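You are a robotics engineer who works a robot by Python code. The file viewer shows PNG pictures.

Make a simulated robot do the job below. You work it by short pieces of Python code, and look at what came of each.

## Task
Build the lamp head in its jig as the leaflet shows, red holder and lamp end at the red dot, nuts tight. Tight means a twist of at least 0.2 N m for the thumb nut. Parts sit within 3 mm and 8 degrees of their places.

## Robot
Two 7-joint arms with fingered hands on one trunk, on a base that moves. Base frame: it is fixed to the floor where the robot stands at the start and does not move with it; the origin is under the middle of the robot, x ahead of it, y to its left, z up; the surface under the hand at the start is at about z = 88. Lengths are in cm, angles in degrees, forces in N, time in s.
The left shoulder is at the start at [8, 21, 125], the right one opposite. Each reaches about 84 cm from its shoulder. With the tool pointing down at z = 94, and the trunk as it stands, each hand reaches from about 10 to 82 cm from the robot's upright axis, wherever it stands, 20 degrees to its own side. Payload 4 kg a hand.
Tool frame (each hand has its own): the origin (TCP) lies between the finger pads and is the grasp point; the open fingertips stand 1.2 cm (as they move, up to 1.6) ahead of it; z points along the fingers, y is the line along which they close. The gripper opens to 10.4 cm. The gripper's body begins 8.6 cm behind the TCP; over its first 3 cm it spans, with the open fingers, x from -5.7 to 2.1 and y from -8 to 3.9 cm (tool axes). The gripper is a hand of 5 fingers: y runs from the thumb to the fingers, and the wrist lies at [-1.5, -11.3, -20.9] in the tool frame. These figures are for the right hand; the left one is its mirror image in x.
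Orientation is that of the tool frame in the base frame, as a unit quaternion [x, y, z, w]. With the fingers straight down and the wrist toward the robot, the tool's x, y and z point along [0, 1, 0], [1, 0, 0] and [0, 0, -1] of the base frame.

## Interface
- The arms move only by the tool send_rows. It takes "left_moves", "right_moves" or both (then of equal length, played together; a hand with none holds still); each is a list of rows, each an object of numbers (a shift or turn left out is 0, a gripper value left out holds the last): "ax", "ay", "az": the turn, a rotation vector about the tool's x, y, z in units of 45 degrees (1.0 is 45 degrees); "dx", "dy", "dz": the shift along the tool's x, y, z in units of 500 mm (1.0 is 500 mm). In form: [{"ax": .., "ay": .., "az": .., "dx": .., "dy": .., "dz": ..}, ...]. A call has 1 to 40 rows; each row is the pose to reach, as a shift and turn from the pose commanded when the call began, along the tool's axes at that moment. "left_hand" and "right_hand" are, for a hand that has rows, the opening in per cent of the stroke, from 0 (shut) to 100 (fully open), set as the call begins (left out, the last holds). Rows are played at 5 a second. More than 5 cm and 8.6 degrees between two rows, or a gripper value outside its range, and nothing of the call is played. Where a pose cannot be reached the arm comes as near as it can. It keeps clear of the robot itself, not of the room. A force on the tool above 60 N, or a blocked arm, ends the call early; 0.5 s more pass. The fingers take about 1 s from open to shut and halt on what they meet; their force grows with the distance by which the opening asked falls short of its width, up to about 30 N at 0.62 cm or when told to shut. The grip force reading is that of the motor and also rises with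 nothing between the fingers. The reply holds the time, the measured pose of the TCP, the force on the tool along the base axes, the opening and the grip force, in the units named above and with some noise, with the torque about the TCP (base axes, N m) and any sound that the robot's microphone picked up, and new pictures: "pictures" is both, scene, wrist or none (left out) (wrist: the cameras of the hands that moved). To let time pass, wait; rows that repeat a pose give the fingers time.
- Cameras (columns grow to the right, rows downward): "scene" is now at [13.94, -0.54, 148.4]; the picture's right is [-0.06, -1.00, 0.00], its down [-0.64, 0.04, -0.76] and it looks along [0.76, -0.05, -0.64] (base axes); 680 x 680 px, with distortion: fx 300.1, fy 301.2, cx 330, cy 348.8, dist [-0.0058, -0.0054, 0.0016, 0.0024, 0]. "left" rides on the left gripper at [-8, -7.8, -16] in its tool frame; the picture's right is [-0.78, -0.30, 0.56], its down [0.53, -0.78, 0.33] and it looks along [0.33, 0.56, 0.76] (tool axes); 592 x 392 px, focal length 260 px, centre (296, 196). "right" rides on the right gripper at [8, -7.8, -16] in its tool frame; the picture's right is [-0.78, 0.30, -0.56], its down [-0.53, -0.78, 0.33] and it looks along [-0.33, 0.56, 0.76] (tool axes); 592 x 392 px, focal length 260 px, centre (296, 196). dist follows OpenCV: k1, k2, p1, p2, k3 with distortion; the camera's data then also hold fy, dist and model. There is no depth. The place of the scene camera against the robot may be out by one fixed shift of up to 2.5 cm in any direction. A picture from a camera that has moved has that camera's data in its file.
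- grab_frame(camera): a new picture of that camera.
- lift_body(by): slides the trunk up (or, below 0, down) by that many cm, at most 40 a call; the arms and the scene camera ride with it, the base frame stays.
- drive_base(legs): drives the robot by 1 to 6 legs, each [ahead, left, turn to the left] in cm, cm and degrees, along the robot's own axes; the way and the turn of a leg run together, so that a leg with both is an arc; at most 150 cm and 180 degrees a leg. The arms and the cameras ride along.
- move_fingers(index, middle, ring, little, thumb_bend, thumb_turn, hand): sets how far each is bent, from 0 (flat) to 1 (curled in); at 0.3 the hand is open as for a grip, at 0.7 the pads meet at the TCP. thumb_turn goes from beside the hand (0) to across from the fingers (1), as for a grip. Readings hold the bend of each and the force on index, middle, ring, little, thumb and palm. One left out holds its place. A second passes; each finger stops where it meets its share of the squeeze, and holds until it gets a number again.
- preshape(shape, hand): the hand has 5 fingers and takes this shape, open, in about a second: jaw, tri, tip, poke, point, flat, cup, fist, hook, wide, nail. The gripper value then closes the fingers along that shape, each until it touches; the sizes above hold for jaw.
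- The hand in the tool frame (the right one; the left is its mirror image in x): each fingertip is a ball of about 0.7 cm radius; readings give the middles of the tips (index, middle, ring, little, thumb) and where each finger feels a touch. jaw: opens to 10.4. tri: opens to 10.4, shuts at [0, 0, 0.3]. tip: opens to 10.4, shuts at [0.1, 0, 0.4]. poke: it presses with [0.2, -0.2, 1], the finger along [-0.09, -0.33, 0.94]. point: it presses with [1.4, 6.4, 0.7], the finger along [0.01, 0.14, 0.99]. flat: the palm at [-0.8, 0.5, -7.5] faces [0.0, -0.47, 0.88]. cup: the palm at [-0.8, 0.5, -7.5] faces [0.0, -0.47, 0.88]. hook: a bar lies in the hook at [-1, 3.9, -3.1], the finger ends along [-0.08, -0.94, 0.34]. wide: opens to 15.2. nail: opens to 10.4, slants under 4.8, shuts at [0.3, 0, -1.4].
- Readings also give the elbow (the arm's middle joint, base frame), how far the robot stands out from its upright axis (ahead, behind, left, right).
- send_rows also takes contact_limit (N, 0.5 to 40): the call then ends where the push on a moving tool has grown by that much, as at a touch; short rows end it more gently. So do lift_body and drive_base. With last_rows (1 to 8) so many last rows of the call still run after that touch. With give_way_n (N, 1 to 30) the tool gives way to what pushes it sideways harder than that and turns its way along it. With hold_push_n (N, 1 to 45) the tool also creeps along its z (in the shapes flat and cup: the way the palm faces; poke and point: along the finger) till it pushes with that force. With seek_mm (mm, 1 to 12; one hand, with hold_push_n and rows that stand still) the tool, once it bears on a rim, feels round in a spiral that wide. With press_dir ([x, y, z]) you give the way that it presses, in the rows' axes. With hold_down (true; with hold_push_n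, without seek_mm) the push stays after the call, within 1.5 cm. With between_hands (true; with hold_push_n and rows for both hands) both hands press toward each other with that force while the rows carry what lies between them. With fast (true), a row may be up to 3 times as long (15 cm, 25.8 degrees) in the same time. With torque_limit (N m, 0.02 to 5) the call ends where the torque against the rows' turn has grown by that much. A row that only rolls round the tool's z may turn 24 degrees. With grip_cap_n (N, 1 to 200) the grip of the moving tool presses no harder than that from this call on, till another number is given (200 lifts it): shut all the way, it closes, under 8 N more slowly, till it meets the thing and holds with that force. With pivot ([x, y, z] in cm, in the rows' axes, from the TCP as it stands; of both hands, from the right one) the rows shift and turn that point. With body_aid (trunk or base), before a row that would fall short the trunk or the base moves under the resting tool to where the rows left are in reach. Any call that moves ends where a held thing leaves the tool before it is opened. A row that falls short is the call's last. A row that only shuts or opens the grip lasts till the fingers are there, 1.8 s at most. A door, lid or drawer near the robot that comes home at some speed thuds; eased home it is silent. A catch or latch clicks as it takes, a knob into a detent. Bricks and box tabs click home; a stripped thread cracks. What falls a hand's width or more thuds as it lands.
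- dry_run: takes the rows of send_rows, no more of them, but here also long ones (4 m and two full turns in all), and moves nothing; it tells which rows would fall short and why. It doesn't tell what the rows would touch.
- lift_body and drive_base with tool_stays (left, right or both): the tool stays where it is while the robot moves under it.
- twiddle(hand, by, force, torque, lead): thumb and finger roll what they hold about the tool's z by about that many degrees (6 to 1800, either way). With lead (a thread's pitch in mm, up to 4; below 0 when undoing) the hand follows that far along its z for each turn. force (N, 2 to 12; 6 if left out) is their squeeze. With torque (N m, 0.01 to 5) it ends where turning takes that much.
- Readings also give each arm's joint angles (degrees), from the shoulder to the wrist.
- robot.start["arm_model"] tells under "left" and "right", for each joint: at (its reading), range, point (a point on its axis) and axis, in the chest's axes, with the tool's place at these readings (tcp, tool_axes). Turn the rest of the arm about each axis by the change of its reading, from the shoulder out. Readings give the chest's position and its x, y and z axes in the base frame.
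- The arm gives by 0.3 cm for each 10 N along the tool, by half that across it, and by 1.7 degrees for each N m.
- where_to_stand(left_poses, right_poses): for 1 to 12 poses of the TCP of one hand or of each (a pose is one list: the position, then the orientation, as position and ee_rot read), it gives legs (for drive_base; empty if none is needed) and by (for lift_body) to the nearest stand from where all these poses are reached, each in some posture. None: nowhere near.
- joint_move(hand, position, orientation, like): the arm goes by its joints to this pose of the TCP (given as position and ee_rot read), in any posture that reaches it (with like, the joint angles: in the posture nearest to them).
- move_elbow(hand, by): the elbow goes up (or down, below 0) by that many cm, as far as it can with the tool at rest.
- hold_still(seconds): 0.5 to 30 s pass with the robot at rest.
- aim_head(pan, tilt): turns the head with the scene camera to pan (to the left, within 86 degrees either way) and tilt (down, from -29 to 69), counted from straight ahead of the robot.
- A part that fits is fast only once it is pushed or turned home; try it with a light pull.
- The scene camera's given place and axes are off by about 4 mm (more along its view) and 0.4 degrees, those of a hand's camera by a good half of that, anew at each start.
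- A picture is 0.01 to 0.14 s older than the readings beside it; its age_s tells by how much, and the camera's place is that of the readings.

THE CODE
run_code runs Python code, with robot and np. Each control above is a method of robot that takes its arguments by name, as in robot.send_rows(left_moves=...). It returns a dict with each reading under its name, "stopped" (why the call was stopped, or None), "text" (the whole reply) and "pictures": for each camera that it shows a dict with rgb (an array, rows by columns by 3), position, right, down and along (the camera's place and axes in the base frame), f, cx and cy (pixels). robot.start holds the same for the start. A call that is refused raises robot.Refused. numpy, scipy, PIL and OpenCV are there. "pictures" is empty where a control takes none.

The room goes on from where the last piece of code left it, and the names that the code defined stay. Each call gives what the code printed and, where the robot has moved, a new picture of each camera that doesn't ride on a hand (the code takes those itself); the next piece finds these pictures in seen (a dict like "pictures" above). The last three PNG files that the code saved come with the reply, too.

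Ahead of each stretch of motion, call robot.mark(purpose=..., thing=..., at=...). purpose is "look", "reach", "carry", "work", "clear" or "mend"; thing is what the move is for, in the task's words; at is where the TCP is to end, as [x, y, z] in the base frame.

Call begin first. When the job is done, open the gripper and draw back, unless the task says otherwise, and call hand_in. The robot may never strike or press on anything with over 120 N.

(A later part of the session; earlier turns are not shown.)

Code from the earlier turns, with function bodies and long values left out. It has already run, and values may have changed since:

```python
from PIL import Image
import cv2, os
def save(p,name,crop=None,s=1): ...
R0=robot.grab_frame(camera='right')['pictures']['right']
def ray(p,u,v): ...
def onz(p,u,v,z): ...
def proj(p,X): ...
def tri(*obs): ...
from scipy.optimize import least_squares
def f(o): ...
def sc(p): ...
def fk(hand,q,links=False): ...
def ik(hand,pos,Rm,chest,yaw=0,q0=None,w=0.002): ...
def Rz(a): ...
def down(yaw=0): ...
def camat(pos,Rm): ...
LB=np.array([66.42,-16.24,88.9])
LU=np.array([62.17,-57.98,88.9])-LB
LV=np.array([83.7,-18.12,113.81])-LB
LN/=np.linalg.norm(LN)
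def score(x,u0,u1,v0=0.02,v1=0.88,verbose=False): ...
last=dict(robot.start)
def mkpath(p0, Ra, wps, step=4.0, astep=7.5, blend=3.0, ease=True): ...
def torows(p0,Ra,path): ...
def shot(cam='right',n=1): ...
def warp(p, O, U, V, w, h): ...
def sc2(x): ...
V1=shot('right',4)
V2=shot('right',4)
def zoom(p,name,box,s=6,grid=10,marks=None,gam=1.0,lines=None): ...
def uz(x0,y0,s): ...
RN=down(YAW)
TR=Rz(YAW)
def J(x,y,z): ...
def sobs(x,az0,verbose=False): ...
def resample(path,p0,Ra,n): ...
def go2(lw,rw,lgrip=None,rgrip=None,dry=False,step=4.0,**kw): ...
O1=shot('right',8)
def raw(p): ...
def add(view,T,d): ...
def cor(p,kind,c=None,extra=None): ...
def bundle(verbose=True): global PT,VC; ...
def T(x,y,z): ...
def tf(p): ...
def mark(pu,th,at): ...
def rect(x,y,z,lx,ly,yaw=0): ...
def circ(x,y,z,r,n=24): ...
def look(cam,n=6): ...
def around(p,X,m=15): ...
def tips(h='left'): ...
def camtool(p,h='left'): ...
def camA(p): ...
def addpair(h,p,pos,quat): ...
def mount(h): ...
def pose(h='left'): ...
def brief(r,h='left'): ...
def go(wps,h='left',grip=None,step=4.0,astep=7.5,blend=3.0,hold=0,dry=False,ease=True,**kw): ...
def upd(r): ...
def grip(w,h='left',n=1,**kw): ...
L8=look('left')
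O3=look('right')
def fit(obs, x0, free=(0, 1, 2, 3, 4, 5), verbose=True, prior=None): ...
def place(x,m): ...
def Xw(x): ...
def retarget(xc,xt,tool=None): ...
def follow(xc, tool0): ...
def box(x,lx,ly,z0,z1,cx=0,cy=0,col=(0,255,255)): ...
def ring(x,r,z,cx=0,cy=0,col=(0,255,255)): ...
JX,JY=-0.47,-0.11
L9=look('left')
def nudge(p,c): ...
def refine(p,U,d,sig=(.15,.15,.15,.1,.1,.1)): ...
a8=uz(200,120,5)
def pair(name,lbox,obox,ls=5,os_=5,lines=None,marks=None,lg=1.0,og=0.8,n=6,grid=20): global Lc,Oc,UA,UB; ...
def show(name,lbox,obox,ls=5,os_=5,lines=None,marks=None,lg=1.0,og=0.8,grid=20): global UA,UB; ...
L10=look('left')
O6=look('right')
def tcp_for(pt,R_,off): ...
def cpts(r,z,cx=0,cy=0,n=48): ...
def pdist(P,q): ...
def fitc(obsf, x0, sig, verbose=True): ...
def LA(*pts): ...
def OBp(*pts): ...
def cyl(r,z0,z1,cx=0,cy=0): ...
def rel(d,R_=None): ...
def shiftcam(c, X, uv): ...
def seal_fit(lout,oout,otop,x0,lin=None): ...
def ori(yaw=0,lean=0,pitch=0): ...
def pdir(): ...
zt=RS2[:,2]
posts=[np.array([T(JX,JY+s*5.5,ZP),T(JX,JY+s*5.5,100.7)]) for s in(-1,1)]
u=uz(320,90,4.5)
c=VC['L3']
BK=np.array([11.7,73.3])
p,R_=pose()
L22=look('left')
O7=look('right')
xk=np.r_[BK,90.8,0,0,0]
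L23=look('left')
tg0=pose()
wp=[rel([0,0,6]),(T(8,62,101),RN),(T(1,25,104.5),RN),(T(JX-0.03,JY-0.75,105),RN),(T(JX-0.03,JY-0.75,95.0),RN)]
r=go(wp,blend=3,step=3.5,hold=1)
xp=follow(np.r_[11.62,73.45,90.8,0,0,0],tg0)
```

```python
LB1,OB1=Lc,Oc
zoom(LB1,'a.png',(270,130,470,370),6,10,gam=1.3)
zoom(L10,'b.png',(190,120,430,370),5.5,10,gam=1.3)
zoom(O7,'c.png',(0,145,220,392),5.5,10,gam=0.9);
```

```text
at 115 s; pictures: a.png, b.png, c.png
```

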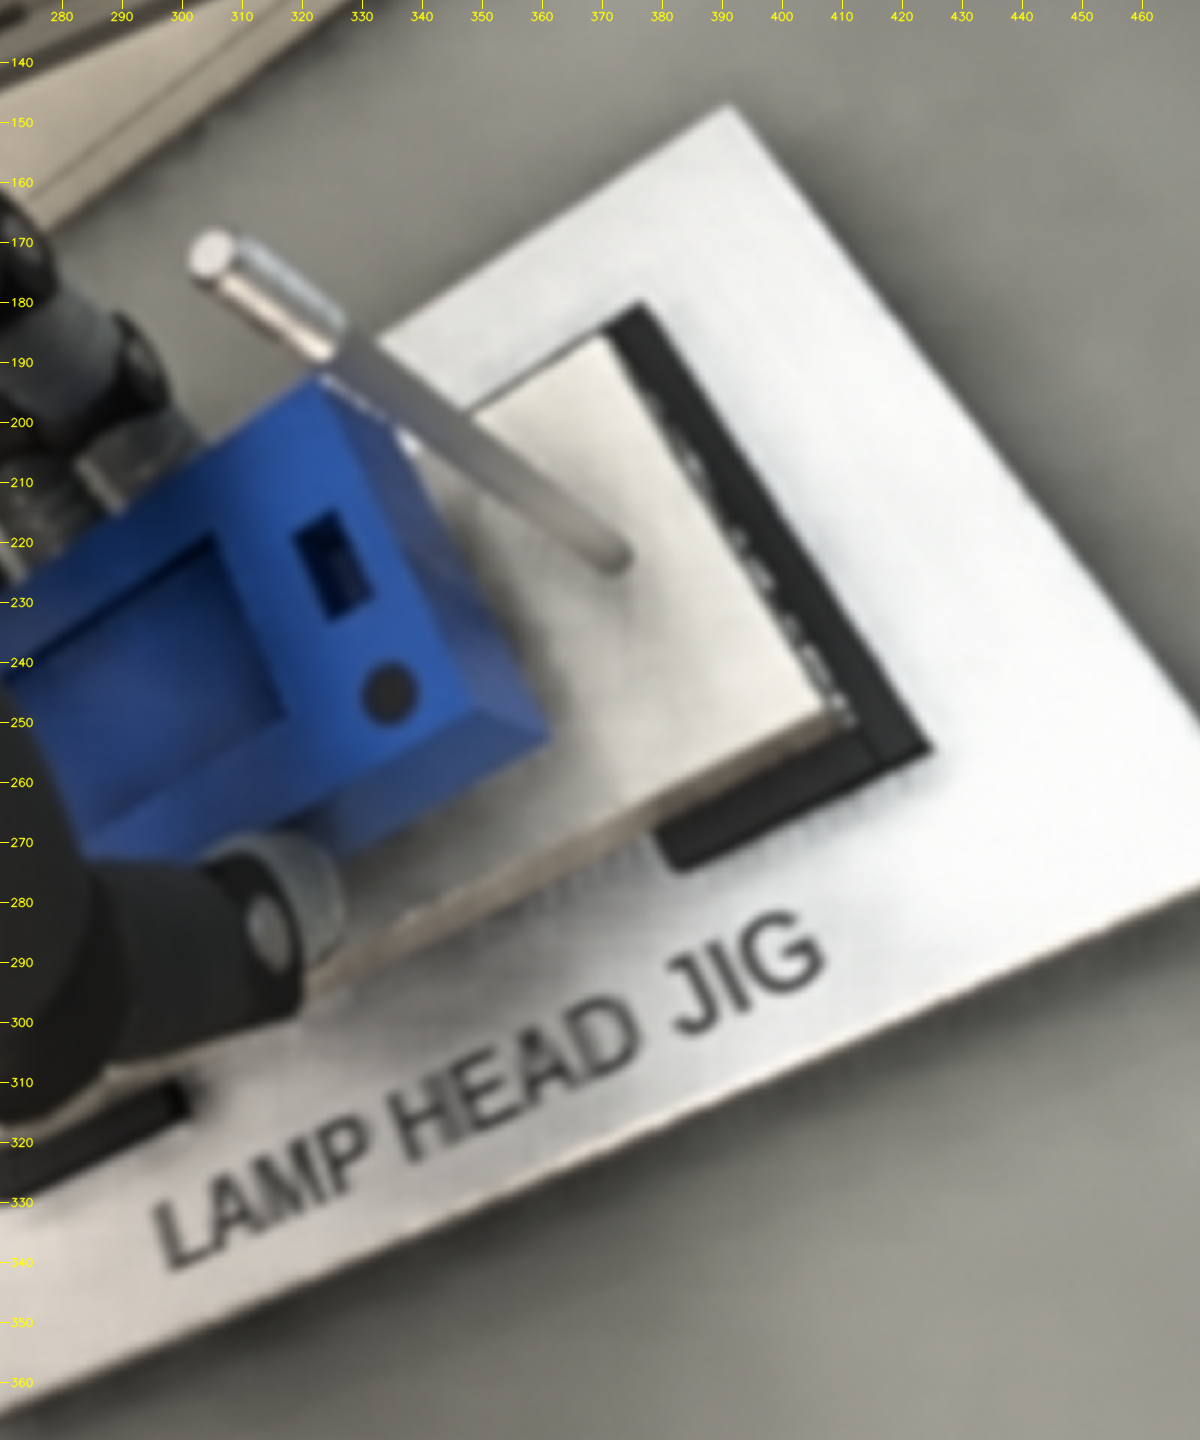

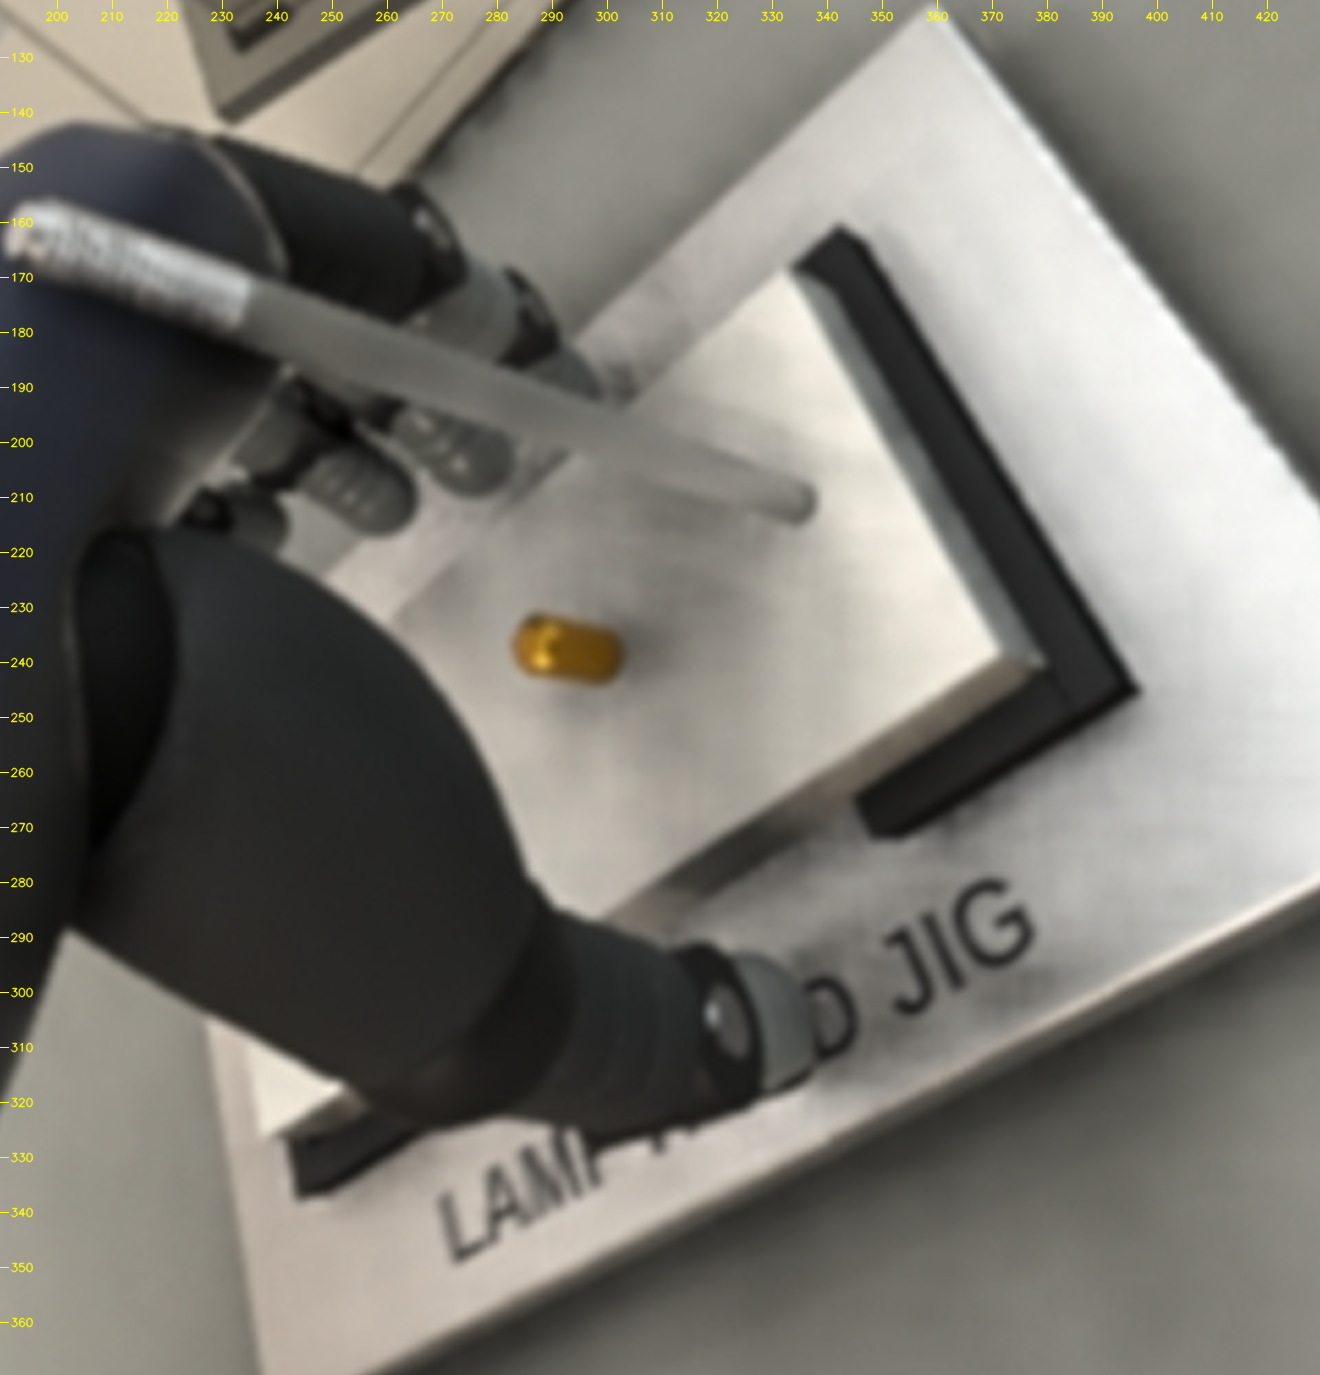

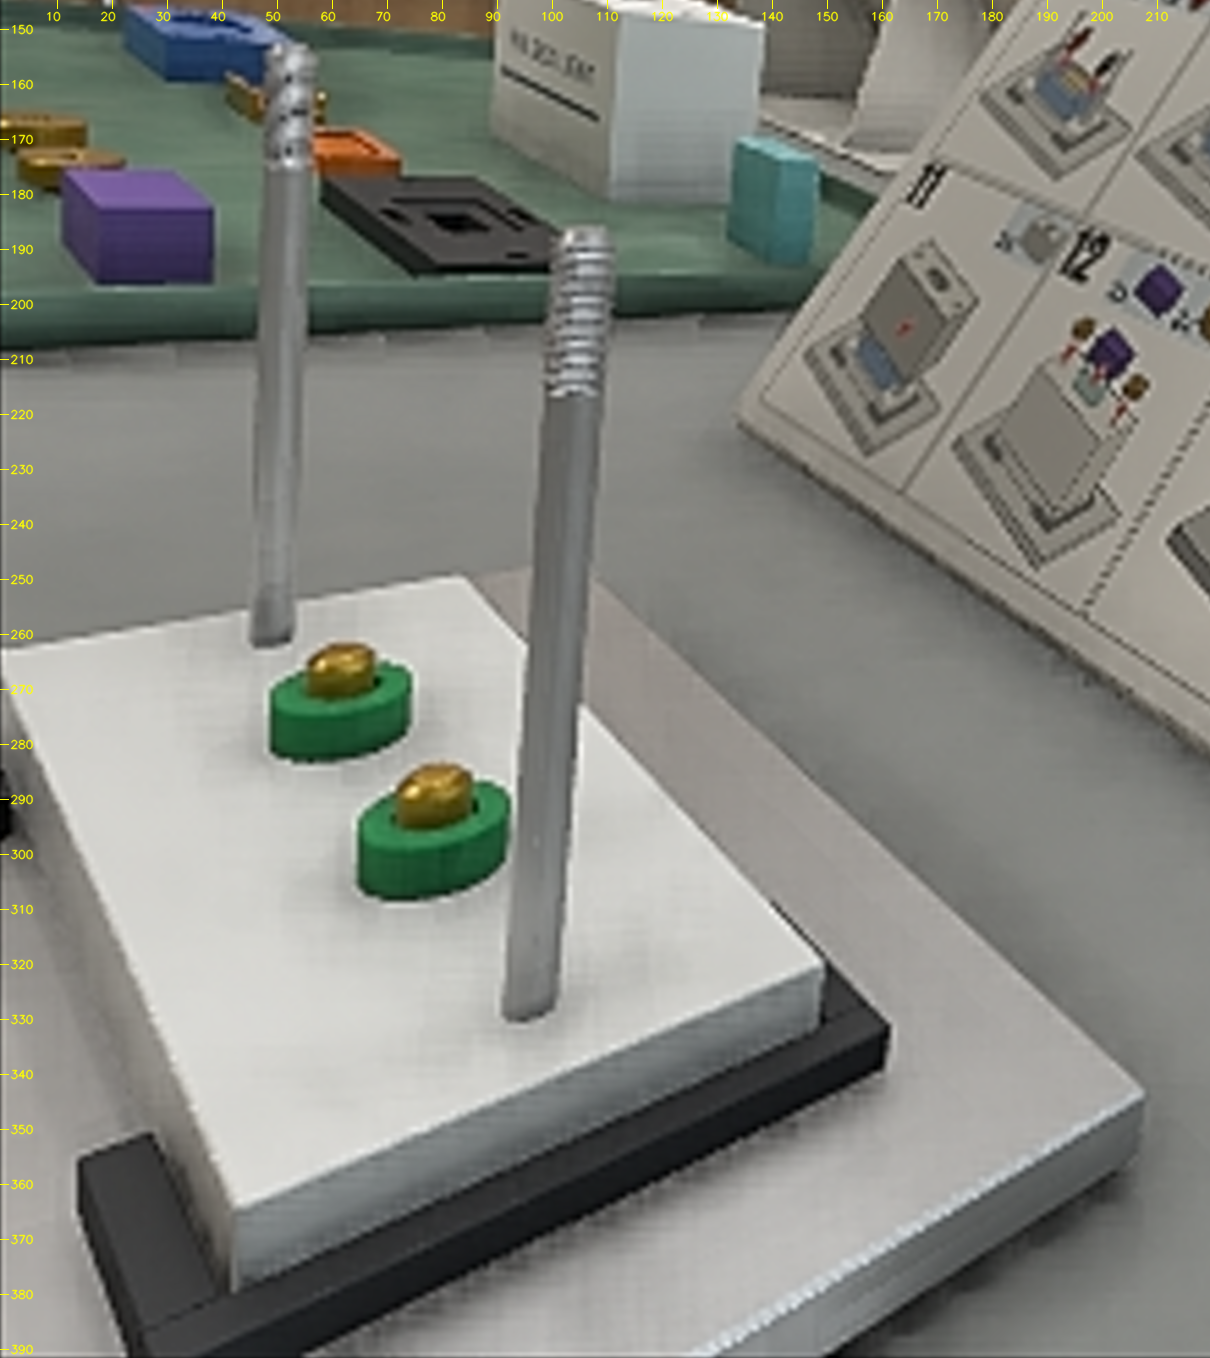

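```python
MV={'LB1':(LB1,uz(270,130,6),{'j BR':(730,101),'k BRo':(641,299),'k FRob':(936,749),'k FRei':(651,833),'k FRe':(676,873),'b BR':(601,335),'b FR':(823,708),'p R':(613,555),'t R':(211,254)}),
'L10':(L10,uz(190,120,5.5),{'k BRo':(841,224),'k FRob':(1142,691),'k FRei':(853,799),'k FRe':(874,837),'b BR':(784,267),'b FR':(1001,654),'p R':(796,502),'t R':(27,232),'b FL':(261,1138),'k FLo':(296,1197),'n R':(541,646)}),
'O7':(O7,uz(0,145,5.5),{'j BR':(1146,1094),'k BRo':(891,1027),'k BRob':(886,1068),'k FRei':(153,1132),'k FRe':(78,1160),'b BR':(824,963),'b FR':(234,1208),'b BL':(463,575),'p R':(528,1010),'t R':(584,233),'p L':(271,640),'t L':(293,47),'n R':(436,779),'n L':(342,656),'j BL':(575,565)}),
'L8':(L8,a8,{'j BR':(891,112),'k BRo':(808,288),'k FRi':(985,672),'k FRei':(806,763),'k FRe':(831,801),'k FLo':(234,1088)}),
'O1':(cor(O1,'right'),uz(0,235,6),{'j BL':(627,72),'j BR':(1251,655),'k BLo':(530,116),'k BLi':(503,138),'k BLe':(605,196),'k BLei':(566,207),'k BRo':(972,586),'k BRi':(902,577),'k BRe':(843,444),'k BRei':(798,463),'k FRi':(241,879),'k FRei':(166,698),'k FRe':(85,730)}),
'R0':(cor(R0,'right'),uz(175,265,7),{'j BL':(383,57),'j BR':(1016,472),'j FL':(48,620),'k BLi':(437,257),'k BRo':(924,529),'k BRi':(897,540),'k FRi':(803,820),'k FRo':(811,861),'k FRei':(702,766),'k FRe':(690,799),'k FLi':(286,538),'k FLei':(401,600),'k FLe':(388,631)})}
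def jigmodel(m):
    jw,jl,ow,ol,iw,il,e,kh,bx,by,byaw,bw,bl,bh,ph,pd,nh=m;D={}
    xb_=np.array([bx,by,89.46+bh,0,0,byaw])
    for nx,sx in(('B',1),('F',-1)):
        for ny,sy in(('L',1),('R',-1)):
            n=nx+ny;D['j '+n]=T(JX+sx*jw,JY+sy*jl,89.46)
            for s_,(u_,v_) in dict(o=(ow,ol),i=(iw,il),e=(ow,e),ei=(iw,e)).items():
                D['k '+n+s_]=T(JX+sx*u_,JY+sy*v_,89.46+kh);D['k '+n+s_+'b']=T(JX+sx*u_,JY+sy*v_,89.46)
            D['b '+n]=place(xb_,[sx*bw,sy*bl,0])
    for ny,sy in(('L',1),('R',-1)):
        D['p '+ny]=place(xb_,[0,sy*pd,0]);D['t '+ny]=place(xb_,[0,sy*pd,ph]);D['n '+ny]=place(xb_,[0,sy*2.0,nh])
    return D
m0=np.array([6,10,3.55,7.46,2.95,6.86,4.05,.63,JX,JY,0,2.9,6.8,1.58,9.75,5.5,1.35]);vs=list(MV)
def f(x):
    D=jigmodel(x[:17]);res=[]
    for j,v in enumerate(vs):
        c,U,d=MV[v];n=x[17+6*j:23+6*j];res.append(((proj(nudge(c,n),np.array([D[k] for k in d]))-np.array([U(*p) for p in d.values()]))/0.35).ravel());res.append(n/[.2,.2,.2,.15,.15,.15])
    res.append((x[:17]-m0)/0.3);return np.concatenate(res)
s=least_squares(f,np.r_[m0,np.zeros(6*len(vs))],loss='soft_l1');JM=s.x[:17];print(JM);LM=jigmodel(JM);REF={}
for j,v in enumerate(vs):
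    c,U,d=MV[v];n=s.x[17+6*j:23+6*j];REF[v]=nudge(c,n)
    print(v,n,np.linalg.norm(proj(REF[v],np.array([LM[k] for k in d]))-np.array([U(*p) for p in d.values()]),axis=1).round(1))
BX,BY,BYAW,ZP=JM[8],JM[9],JM[10],89.46+JM[13];ZTIP=ZP+JM[14]
def gray(p):
    if '_g' not in p or p.get('_gid') is not p['rgb']: p['_g']=cv2.cvtColor(np.asarray(p['rgb']).astype('float32'),cv2.COLOR_RGB2GRAY);p['_gid']=p['rgb']
    return p['_g']
def rays(p,uv):
    d=np.array(p['along'])+((uv[:,0]-p['cx'])/p['f'])[:,None]*p['right']+((uv[:,1]-p['cy'])/p['f'])[:,None]*p['down'];return d
def match(c,ref,X,N,h=7,S=7):
    u0=proj(c,X)[0]
    if not(h+1<u0[0]<590-h and h+1<u0[1]<390-h):return None
    k=np.arange(-h,h+.01,.5);G=np.stack(np.meshgrid(k,k),-1).reshape(-1,2)+u0
    d=rays(c,G);t=((X-c['position'])@N)/(d@N);uv=proj(ref,c['position']+d*t[:,None]).astype('float32').reshape(len(k),len(k),2)
    tp=cv2.remap(gray(ref),uv[...,0],uv[...,1],cv2.INTER_CUBIC,borderMode=cv2.BORDER_REPLICATE)
    k2=np.arange(-h-S,h+S+.01,.5);G=(np.stack(np.meshgrid(k2,k2),-1)+u0).astype('float32')
    im=cv2.remap(gray(c),G[...,0],G[...,1],cv2.INTER_CUBIC,borderMode=cv2.BORDER_REPLICATE)
    R_=cv2.matchTemplate(cv2.GaussianBlur(im,(0,0),1.2),cv2.GaussianBlur(tp,(0,0),1.2),cv2.TM_CCOEFF_NORMED);j,i=np.unravel_index(R_.argmax(),R_.shape)
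    if not(0<i<R_.shape[1]-1 and 0<j<R_.shape[0]-1):return None
    g=np.array([R_[j,i+1]-R_[j,i-1],R_[j+1,i]-R_[j-1,i]])/2;xy=(R_[j+1,i+1]+R_[j-1,i-1]-R_[j+1,i-1]-R_[j-1,i+1])/4
    Hs=np.array([[R_[j,i+1]+R_[j,i-1]-2*R_[j,i],xy],[xy,R_[j+1,i]+R_[j-1,i]-2*R_[j,i]]])
    if np.linalg.eigvalsh(Hs).max()>-1e-4:return None
    o=np.clip(-np.linalg.solve(Hs,g),-1,1)
    return u0+(np.array([i,j])+o)*.5-S,R_[j,i]
EZ=np.array([0,0,1.])
PATCH={'left':[],'right':[]}
c=REF['LB1'];U=uz(270,130,6)
for p in[(185,1240),(230,1210),(285,1180),(350,1150),(425,1120),(485,1090),(545,1065),(605,1040),(690,1000),(740,975),(790,950),(730,101)]:PATCH['left'].append((c,onz(c,*U(*p),89.46),EZ))
for k in('k BRo','k FRob','k FRe'):PATCH['left'].append((c,LM[k],EZ))
PATCH['left'].append((c,onz(c,*U(185,1110),89.7),EZ));PATCH['left'].append((c,LM['j FR'],EZ));PATCH['left'].append((c,LM['j FL'],EZ))
c=REF['O7']
for k in('j BR','k BRo','k FRe','k FRei'):PATCH['right'].append((c,LM[k],EZ))
for k in('t R','t L'):PATCH['right'].append((c,LM[k]-[0,0,.3],TR@np.array([0.27,0.96,0])))
PATCH['right'].append((c,LM['t R']-[0,0,1.8],TR@np.array([0.27,0.96,0])))
mk=np.zeros((392,592),np.uint8);cv2.fillPoly(mk,[np.array([(150,215),(232,95),(470,112),(465,150),(400,138),(350,135),(285,170),(290,235),(245,295)])],1)
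for p in cv2.goodFeaturesToTrack(gray(c),28,0.05,14,mask=mk,blockSize=7)[:,0]:
    o,d=ray(c,*p);PATCH['right'].append((c,o+d*((LB-o)@LN)/(d@LN),LN))
def autoreg(c,kind,verbose=True):
    X=[];UV=[]
    for ref,P_,N in PATCH[kind]:
        m=match(c,ref,P_,N)
        if m is not None and m[1]>0.9:X.append(P_);UV.append(m[0])
    if len(X)<3:
        print(kind,'no registration',len(X));return c
    X=np.array(X);UV=np.array(UV)
    s=least_squares(lambda n:np.r_[((proj(nudge(c,n),X)-UV)/0.2).ravel(),n/[.15,.15,.15,.12,.12,.12]],np.zeros(6),loss='cauchy',f_scale=2)
    q=nudge(c,s.x);e=np.linalg.norm(proj(q,X)-UV,axis=1)
    if verbose:print(kind,'reg n',len(X),s.x,'med err',np.median(e).round(2),'max',e.max().round(1))
    return q
for c_,k in[(L8,'left'),(L9,'left'),(L10,'left'),(LB1,'left'),(O6,'right'),(OB1,'right'),(O3,'right')]:autoreg(c_,k)
HIST=[]
def pair(name,lbox,obox,ls=5,os_=5,lines=None,marks=None,lg=1.0,og=0.8,n=6,grid=20):
    global Lc,Oc
    Lc=autoreg(look('left',n),'left');Oc=autoreg(look('right',n),'right');HIST.append((Lc,Oc))
    if callable(lines):lines=lines()
    return show(name,lbox,obox,ls,os_,lines,marks,lg,og,grid)
Lc=autoreg(LB1,'left');Oc=autoreg(OB1,'right')
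posts=[np.array([LM['p '+k],LM['t '+k]]) for k in'LR']
show('a.png',(255,160,385,285),(5,210,140,320),6,6,lines=posts,og=0.6,lg=0.7,grid=10)
```

```text
[ 5.92 10.01  3.55  7.44  2.98  6.85  4.05  0.68 -0.44 -0.1  -0.2   2.89  6.8   1.61  9.81  5.5   1.31]
LB1 [-0.01 -0.06  0.2   0.09  0.07  0.15] [0.1 0.1 0.8 0.6 0.8 0.2 0.4 0.5 0.1]
L10 [ 0.01  0.01 -0.03 -0.12  0.04 -0.01] [0.1 0.5 1.  0.1 0.1 1.  0.6 0.  0.1 0.3 1.7]
O7 [-0.06  0.16  0.02 -0.05  0.08  0.04] [0.5 0.2 0.5 0.1 0.2 0.1 0.1 0.  0.3 0.3 0.3 0.2 0.3 0.1 1.1]
L8 [-0.34  0.02 -0.    0.02  0.02  0.06] [0.4 0.2 0.2 0.1 1.5 1.2]
O1 [-0.08  0.24 -0.03 -0.02 -0.05 -0.15] [0.2 0.3 0.1 0.1 0.4 0.  0.3 0.3 0.5 0.1 0.2 0.2 0.1]
R0 [-0.12  0.09  0.28  0.   -0.1  -0.05] [0.3 0.3 0.1 0.8 0.4 0.2 0.5 0.3 0.4 0.3 0.2 0.1 0.4]
left reg n 18 [-0.08  0.02  0.02  0.04  0.13  0.16] med err 0.09 max 0.4
left reg n 17 [-0.01 -0.09  0.11 -0.01  0.08  0.09] med err 0.13 max 1.1
left reg n 12 [ 0.04 -0.1   0.1  -0.04  0.02  0.11] med err 0.15 max 1.7
left reg n 18 [-0.01  0.    0.15  0.06  0.07  0.15] med err 0.05 max 0.1
right reg n 35 [-0.11  0.16  0.06  0.01 -0.03 -0.  ] med err 0.05 max 0.3
right reg n 32 [-0.23  0.17  0.03 -0.17  0.01 -0.09] med err 0.09 max 0.2
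right reg n 32 [-0.11  0.2  -0.05 -0.1  -0.08 -0.01] med err 0.09 max 0.6
left reg n 18 [-0.01  0.    0.15  0.06  0.07  0.15] med err 0.05 max 0.1
right reg n 32 [-0.23  0.17  0.03 -0.17  0.01 -0.09] med err 0.09 max 0.2
at 115 s; pictures: a.png
```

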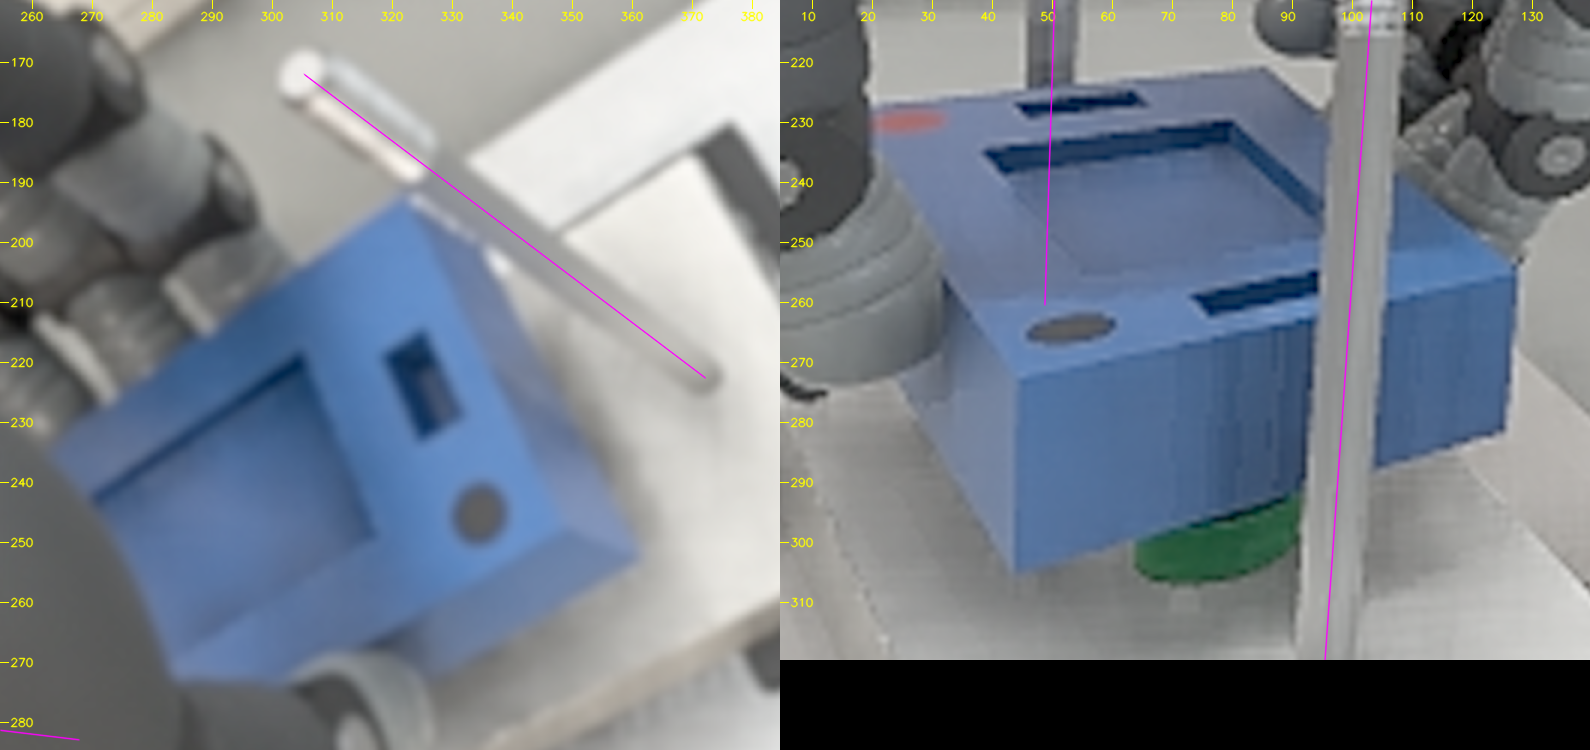

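```python
def blk(w,l,h,dx,dy,rw,rl):return [(Lc,[[w,-l,0],[-w,-l,0],[-w,-l,-h],[-dx,-dy,0],[0,-dy,0],[rw,-rl,0],[-rw,-rl,0]],LA((406,197),(560,528),(640,555),(480,514),(424,386),(302,352),(377,535)),'p'),
(Oc,[[-w,-l,0],[w,-l,0],[-w,-l,-h],[w,-l,-h],[w,l,0],[-dx,-dy,0],[-dx,dy,0],[0,dy,0],[-rw,rl,0],[rw,rl,0]],OBp((1016,378),(1517,268),(1014,574),(1506,428),(1266,67),(1071,329),(908,123),(1081,103),(982,151),(1232,121)),'p')]
xk=fitc(blk,np.r_[xp,2.3,4.2,2.25,1.68,3.4,1.28,2.17],[1,1,1,10,10,10,.05,.05,.1,.05,.02,.05,.05])
```

```text
fit [-0.53 -0.05 95.1  -1.09 -0.62  0.45  2.28  4.17  2.2   1.69  3.4   1.27  2.16] 
 sd [0.01 0.03 0.02 0.23 0.3  0.16 0.01 0.03 0.03 0.02 0.02 0.01 0.03] 
 res [[-0.6, -0.3, 0.5, 0.2, 0.4, 0.8, 0.2, 0.2, -0.2, -0.2, -0.1, -0.1, -0.1, 0.2], [0.1, -0.3, -0.1, 0.2, 0.2, -0.4, -0.1, 0.2, -0.1, -0.1, 0.1, 0.3, 0.2, 0.1, 0.3, 0.3, -0.1, -0.1, -0.3, -0.3]]
at 115 s; pictures: none, as the robot has not moved
```

```python
BLK=xk[6:].copy();t0=pose()
r=go([retarget(xk[:6],[BX,BY,94.75,0,0,BYAW]),retarget(xk[:6],[BX,BY,93.15,0,0,BYAW])],step=0.25,astep=1,blend=0.1,ease=False,contact_limit=6);print(last.get('left_touch'))
xp=follow(xk[:6],t0);print(xp)
pair('a.png',(255,160,385,285),(5,220,140,340),6,6,lines=box(xp,4.56,8.34,0,-2.2),og=0.6,lg=0.7,grid=10)
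```

```text
t 116.6 stop stopped in row 7 (left hand): the force on the tool changed by as much as was asked; the commanded pose now lies on the row's line, as far along as the tool got | tf [-0.33 -1.04 93.9 ] rv [ 1.11  0.57 -0.47] F [0.4, 0.3, 0.8] T [0.01, 0.03, 0.01] w 3.92 gf 13.9 ff [7.3, 3.8, 1.6, 0.2, 12.9, 0.1]
   > stopped in row 7 (left hand): the force on the tool changed by as much as was asked; the commanded pose now lies on the row's line, as far along as the tool got
[[-0.59, 2.31, 0.43], [1.03, 2.2, 0.36], [2.81, 2.13, 0.03], None, [-0.01, -2.34, 0.31]]
[-0.41 -0.11 94.12 -0.03  0.21  0.02]
left reg n 18 [0.09 0.02 0.12 0.09 0.08 0.15] med err 0.07 max 0.3
right reg n 32 [-0.24  0.17  0.02 -0.18  0.   -0.09] med err 0.09 max 0.4
at 117 s; pictures: scene, a.png
```

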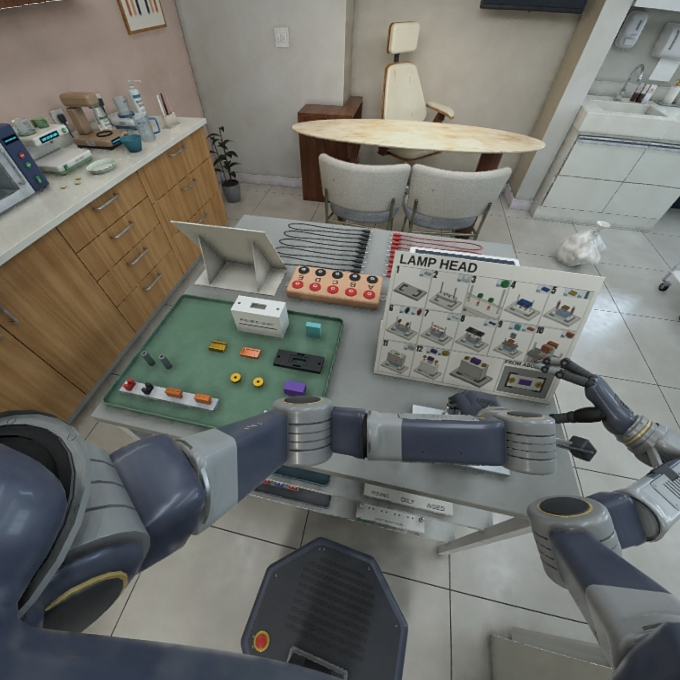

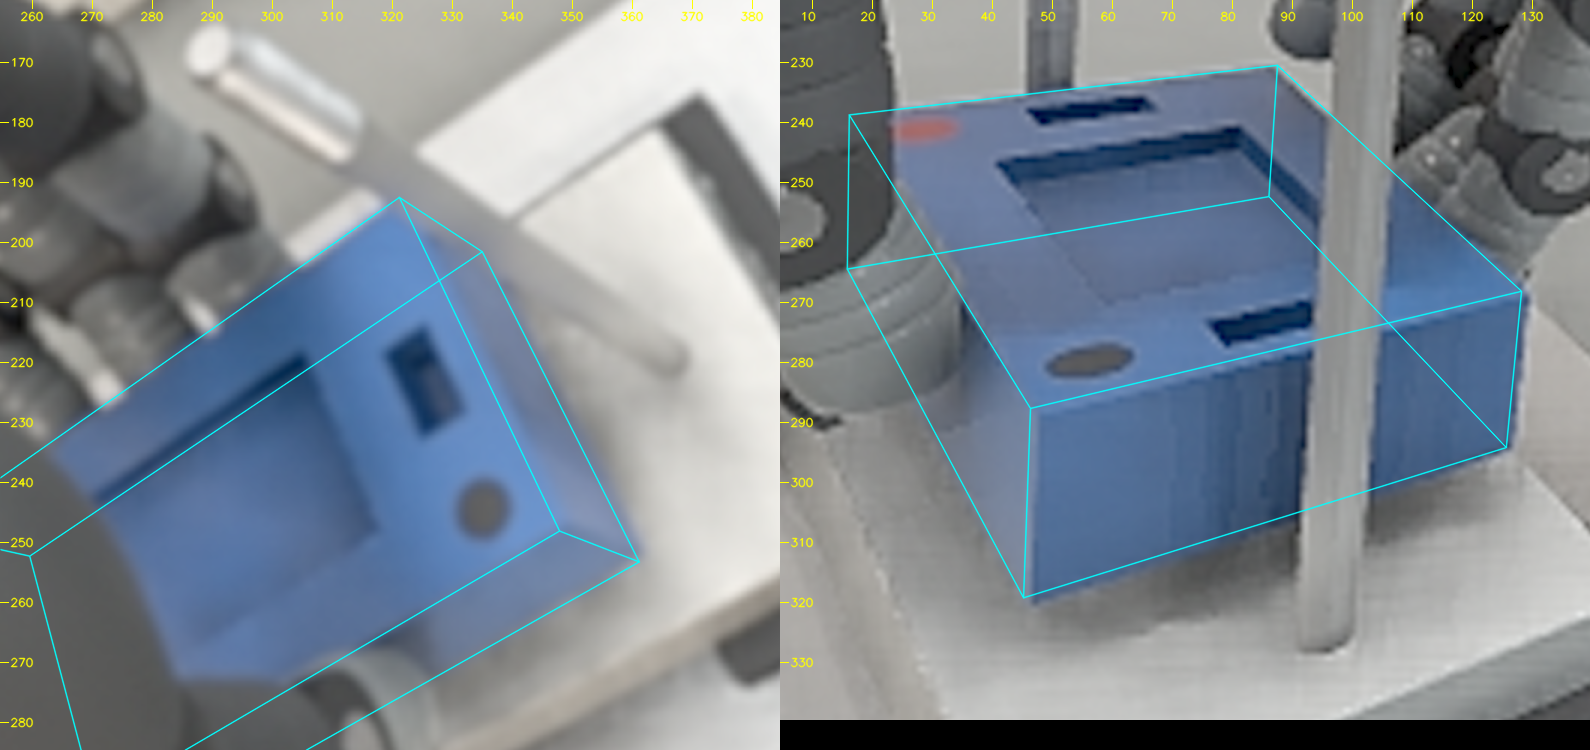

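```python
cV1=cor(V1,'right');cV2=cor(V2,'right')
def panel(c,a0,a1,b0,b1,ppc=130):
    w=int((a1-a0)*42*ppc);h=int((b1-b0)*30.4*ppc)
    return warp(c,LB+a0*LU+b1*LV,LU*(a1-a0),-LV*(b1-b0),w,h)
im=panel(cV1,0.0,0.205,0.31,0.54,150);Image.fromarray((255*(im/255.)**0.8).astype('uint8')).save('a.png')
im=panel(cV2,0.79,1.0,0.6,0.85,130);Image.fromarray((255*(im/255.)**0.8).astype('uint8')).save('b.png')
```

```text
at 117 s; pictures: a.png, b.png
```

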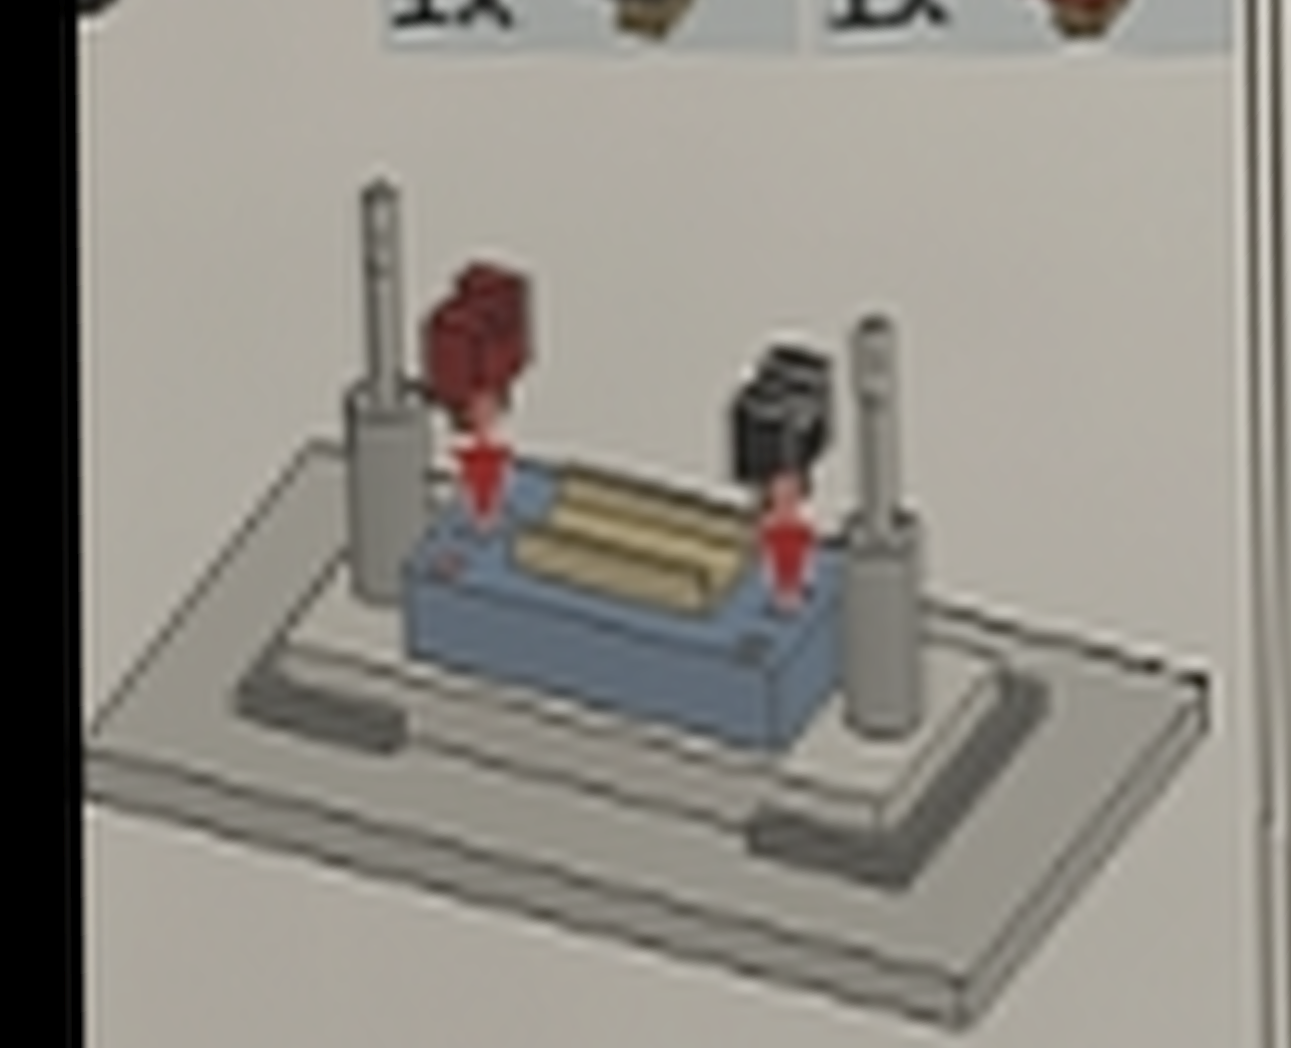

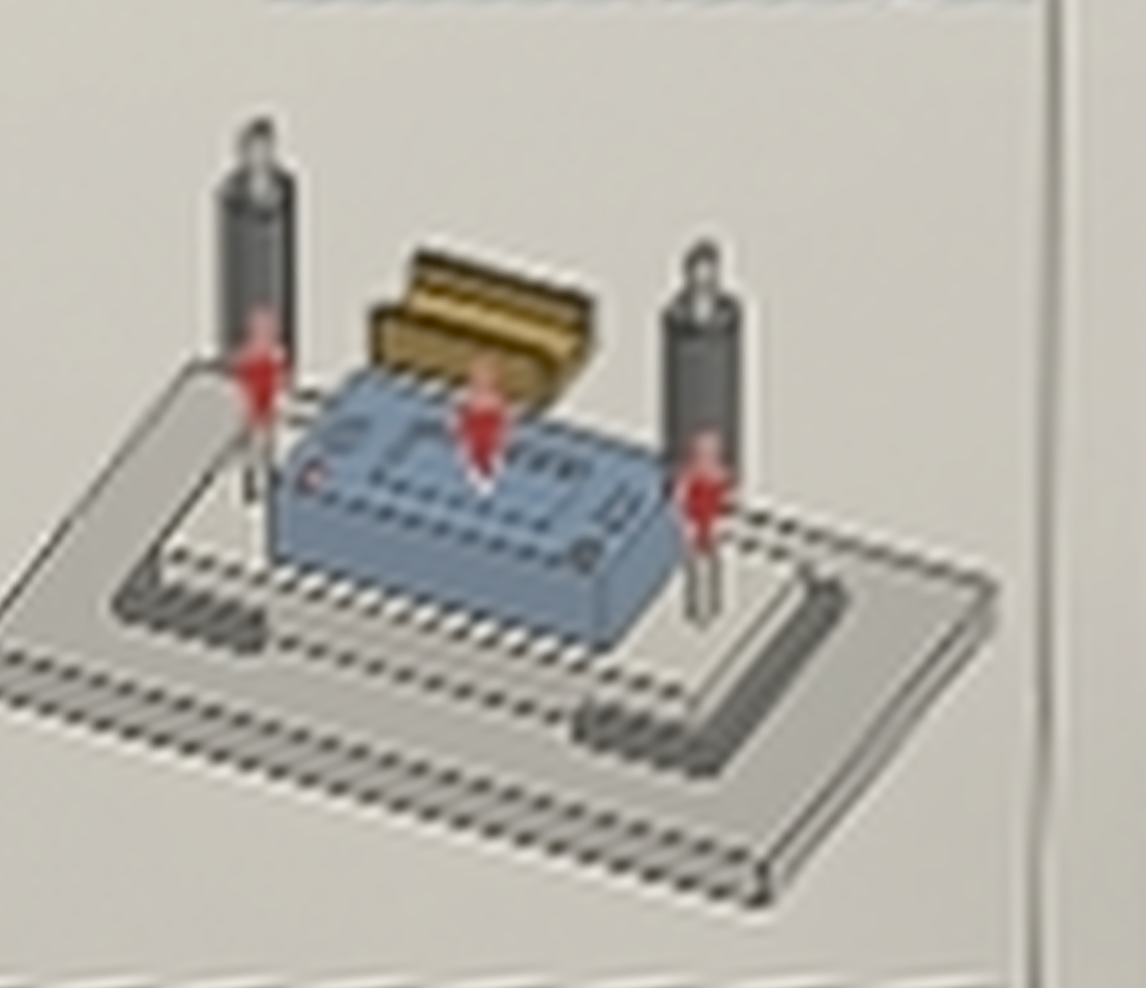

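```python
P3=np.array([[-6,-10,-1.6],[6,-10,-1.6],[6,10,-1.6],[-2.9,6.8,0],[-2.9,-6.8,0],[2.9,-6.8,0],[0,5.5,9.8],[0,-5.5,9.8]])
P2=np.array([[960,985],[1205,685],[315,442],[283,645],[878,800],[1000,658],[378,192],[873,322.]])
M=np.linalg.lstsq(np.c_[P3,np.ones(len(P3))],P2,rcond=None)[0];print(M,np.c_[P3,np.ones(len(P3))]@M-P2)
def hz(x,y,v):return (v-(np.array([x,y,0,1])@M)[1])/M[2,1]
print('block top',hz(-2.3,-4.2,665),hz(-2.3,4.2,568),'bottom',hz(-2.3,-4.2,748),hz(-2.3,4.2,655),'spacer top',hz(0,5.5,397),hz(0,-5.5,527),'refl top',hz(-1.2,-2.05,570),hz(1.2,2.05,468))
```

```text
[[ 20.2  -25.15]
 [-44.37 -11.91]
 [ -1.22 -40.12]
 [637.76 650.07]] [[ 2.16 -0.71]
 [-0.43 -2.51]
 [ 2.25  2.23]
 [-5.52 -3.  ]
 [ 2.86  4.02]
 [-1.97  0.14]
 [ 3.81 -0.6 ]
 [-3.16  0.44]]
block top 2.3169841087244527 2.240450693005853 bottom 0.24806341473099294 0.07182297761511845 spacer top 4.674972895418133 4.701008453652852 refl top 3.3569615709353053 3.1773696683133372
at 117 s; pictures: none, as the robot has not moved
```

```python
def blk(w,l,h,dx,dy,rw,rl):return [(Lc,[[w,-l,0],[-w,-l,-h],[-dx,-dy,0],[0,-dy,0],[rw,-rl,0],[-rw,-rl,0]],LA((402,196),(645,553),(483,510),(425,381),(304,351),(380,529)),'p'),
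(Oc,[[-w,-l,0],[w,-l,0],[-w,-l,-h],[w,-l,-h],[w,l,0],[-dx,-dy,0],[-dx,dy,0],[0,dy,0],[-rw,rl,0],[rw,rl,0]],OBp((1037,410),(1529,295),(1032,604),(1514,447),(1279,66),(1089,361),(924,130),(1091,111),(995,162),(1241,126)),'p')]
xk=fitc(blk,np.r_[xp,BLK],[1,1,1,10,10,10]+[0]*7);print(BX,BY,BYAW,ZP)
```

```text
fit [-0.42 -0.2  94.12 -0.01  0.14  0.68  2.28  4.17  2.2   1.69  3.4   1.27  2.16] 
 sd [0.01 0.02 0.02 0.22 0.3  0.14 0.   0.   0.   0.   0.   0.   0.  ] 
 res [[-0.1, -0.8, 0.1, 0.2, 0.3, -0.0, -0.1, -0.0, -0.3, -0.3, -0.1, 0.5], [0.1, 0.5, -0.3, -0.5, -0.2, -0.3, -0.4, 0.2, -0.8, 0.1, 0.3, 0.1, -0.0, 0.3, 0.7, -0.2, 0.2, -0.1, -0.0, -0.0]]
-0.4428150897618279 -0.09644827672730577 -0.20147991271374227 91.0741137168892
at 117 s; pictures: none, as the robot has not moved
```

```python
mark('work','blue block',T(BX,BY-0.9,93.05))
t0=pose()
r=go([retarget(xk[:6],[BX,BY,94.15,0,0,BYAW])],astep=1)
r=upd(robot.send_rows(left_moves=[dict(dx=0.0)]*3,hold_push_n=10,seek_mm=2));brief(r);print(last.get('left_touch'))
xp=follow(xk[:6],t0);print(xp)
pair('a.png',(255,160,385,285),(5,220,140,340),6,6,lines=box([BX,BY,ZP+2.2,0,0,BYAW],4.56,8.34,0,-2.2),og=0.6,lg=0.7,grid=10)
```

```text
t 117.2 stop None | tf [-0.56 -0.88 93.65] rv [ 1.17  0.16 -1.4 ] F [0.0, 0.1, -1.7] T [0.0, -0.01, 0.02] w 3.86 gf 14.4 ff [7.3, 4.0, 1.3, 0.0, 12.6, 0.1]
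t 134.5 stop None | tf [-0.53 -0.87 93.03] rv [ 1.81  0.48 -1.48] F [-0.2, -0.7, 3.8] T [0.02, 0.01, -0.01] w 3.91 gf 13.9 ff [8.1, 3.7, 1.6, 0.0, 13.2, 0.0]
   > the left tool went since the first touch: [-0.07, 0.04, -0.06]
[[-0.54, 2.26, 0.39], [1.22, 2.15, 0.41], [2.71, 2.15, 0.08], None, [-0.01, -2.38, 0.22]]
[-0.61 -0.04 93.25  0.69  0.05 -0.34]
left reg n 18 [0.08 0.02 0.16 0.1  0.09 0.18] med err 0.07 max 0.4
right reg n 31 [-0.24  0.17  0.03 -0.18  0.01 -0.09] med err 0.08 max 0.3
at 135 s; pictures: scene, a.png
```

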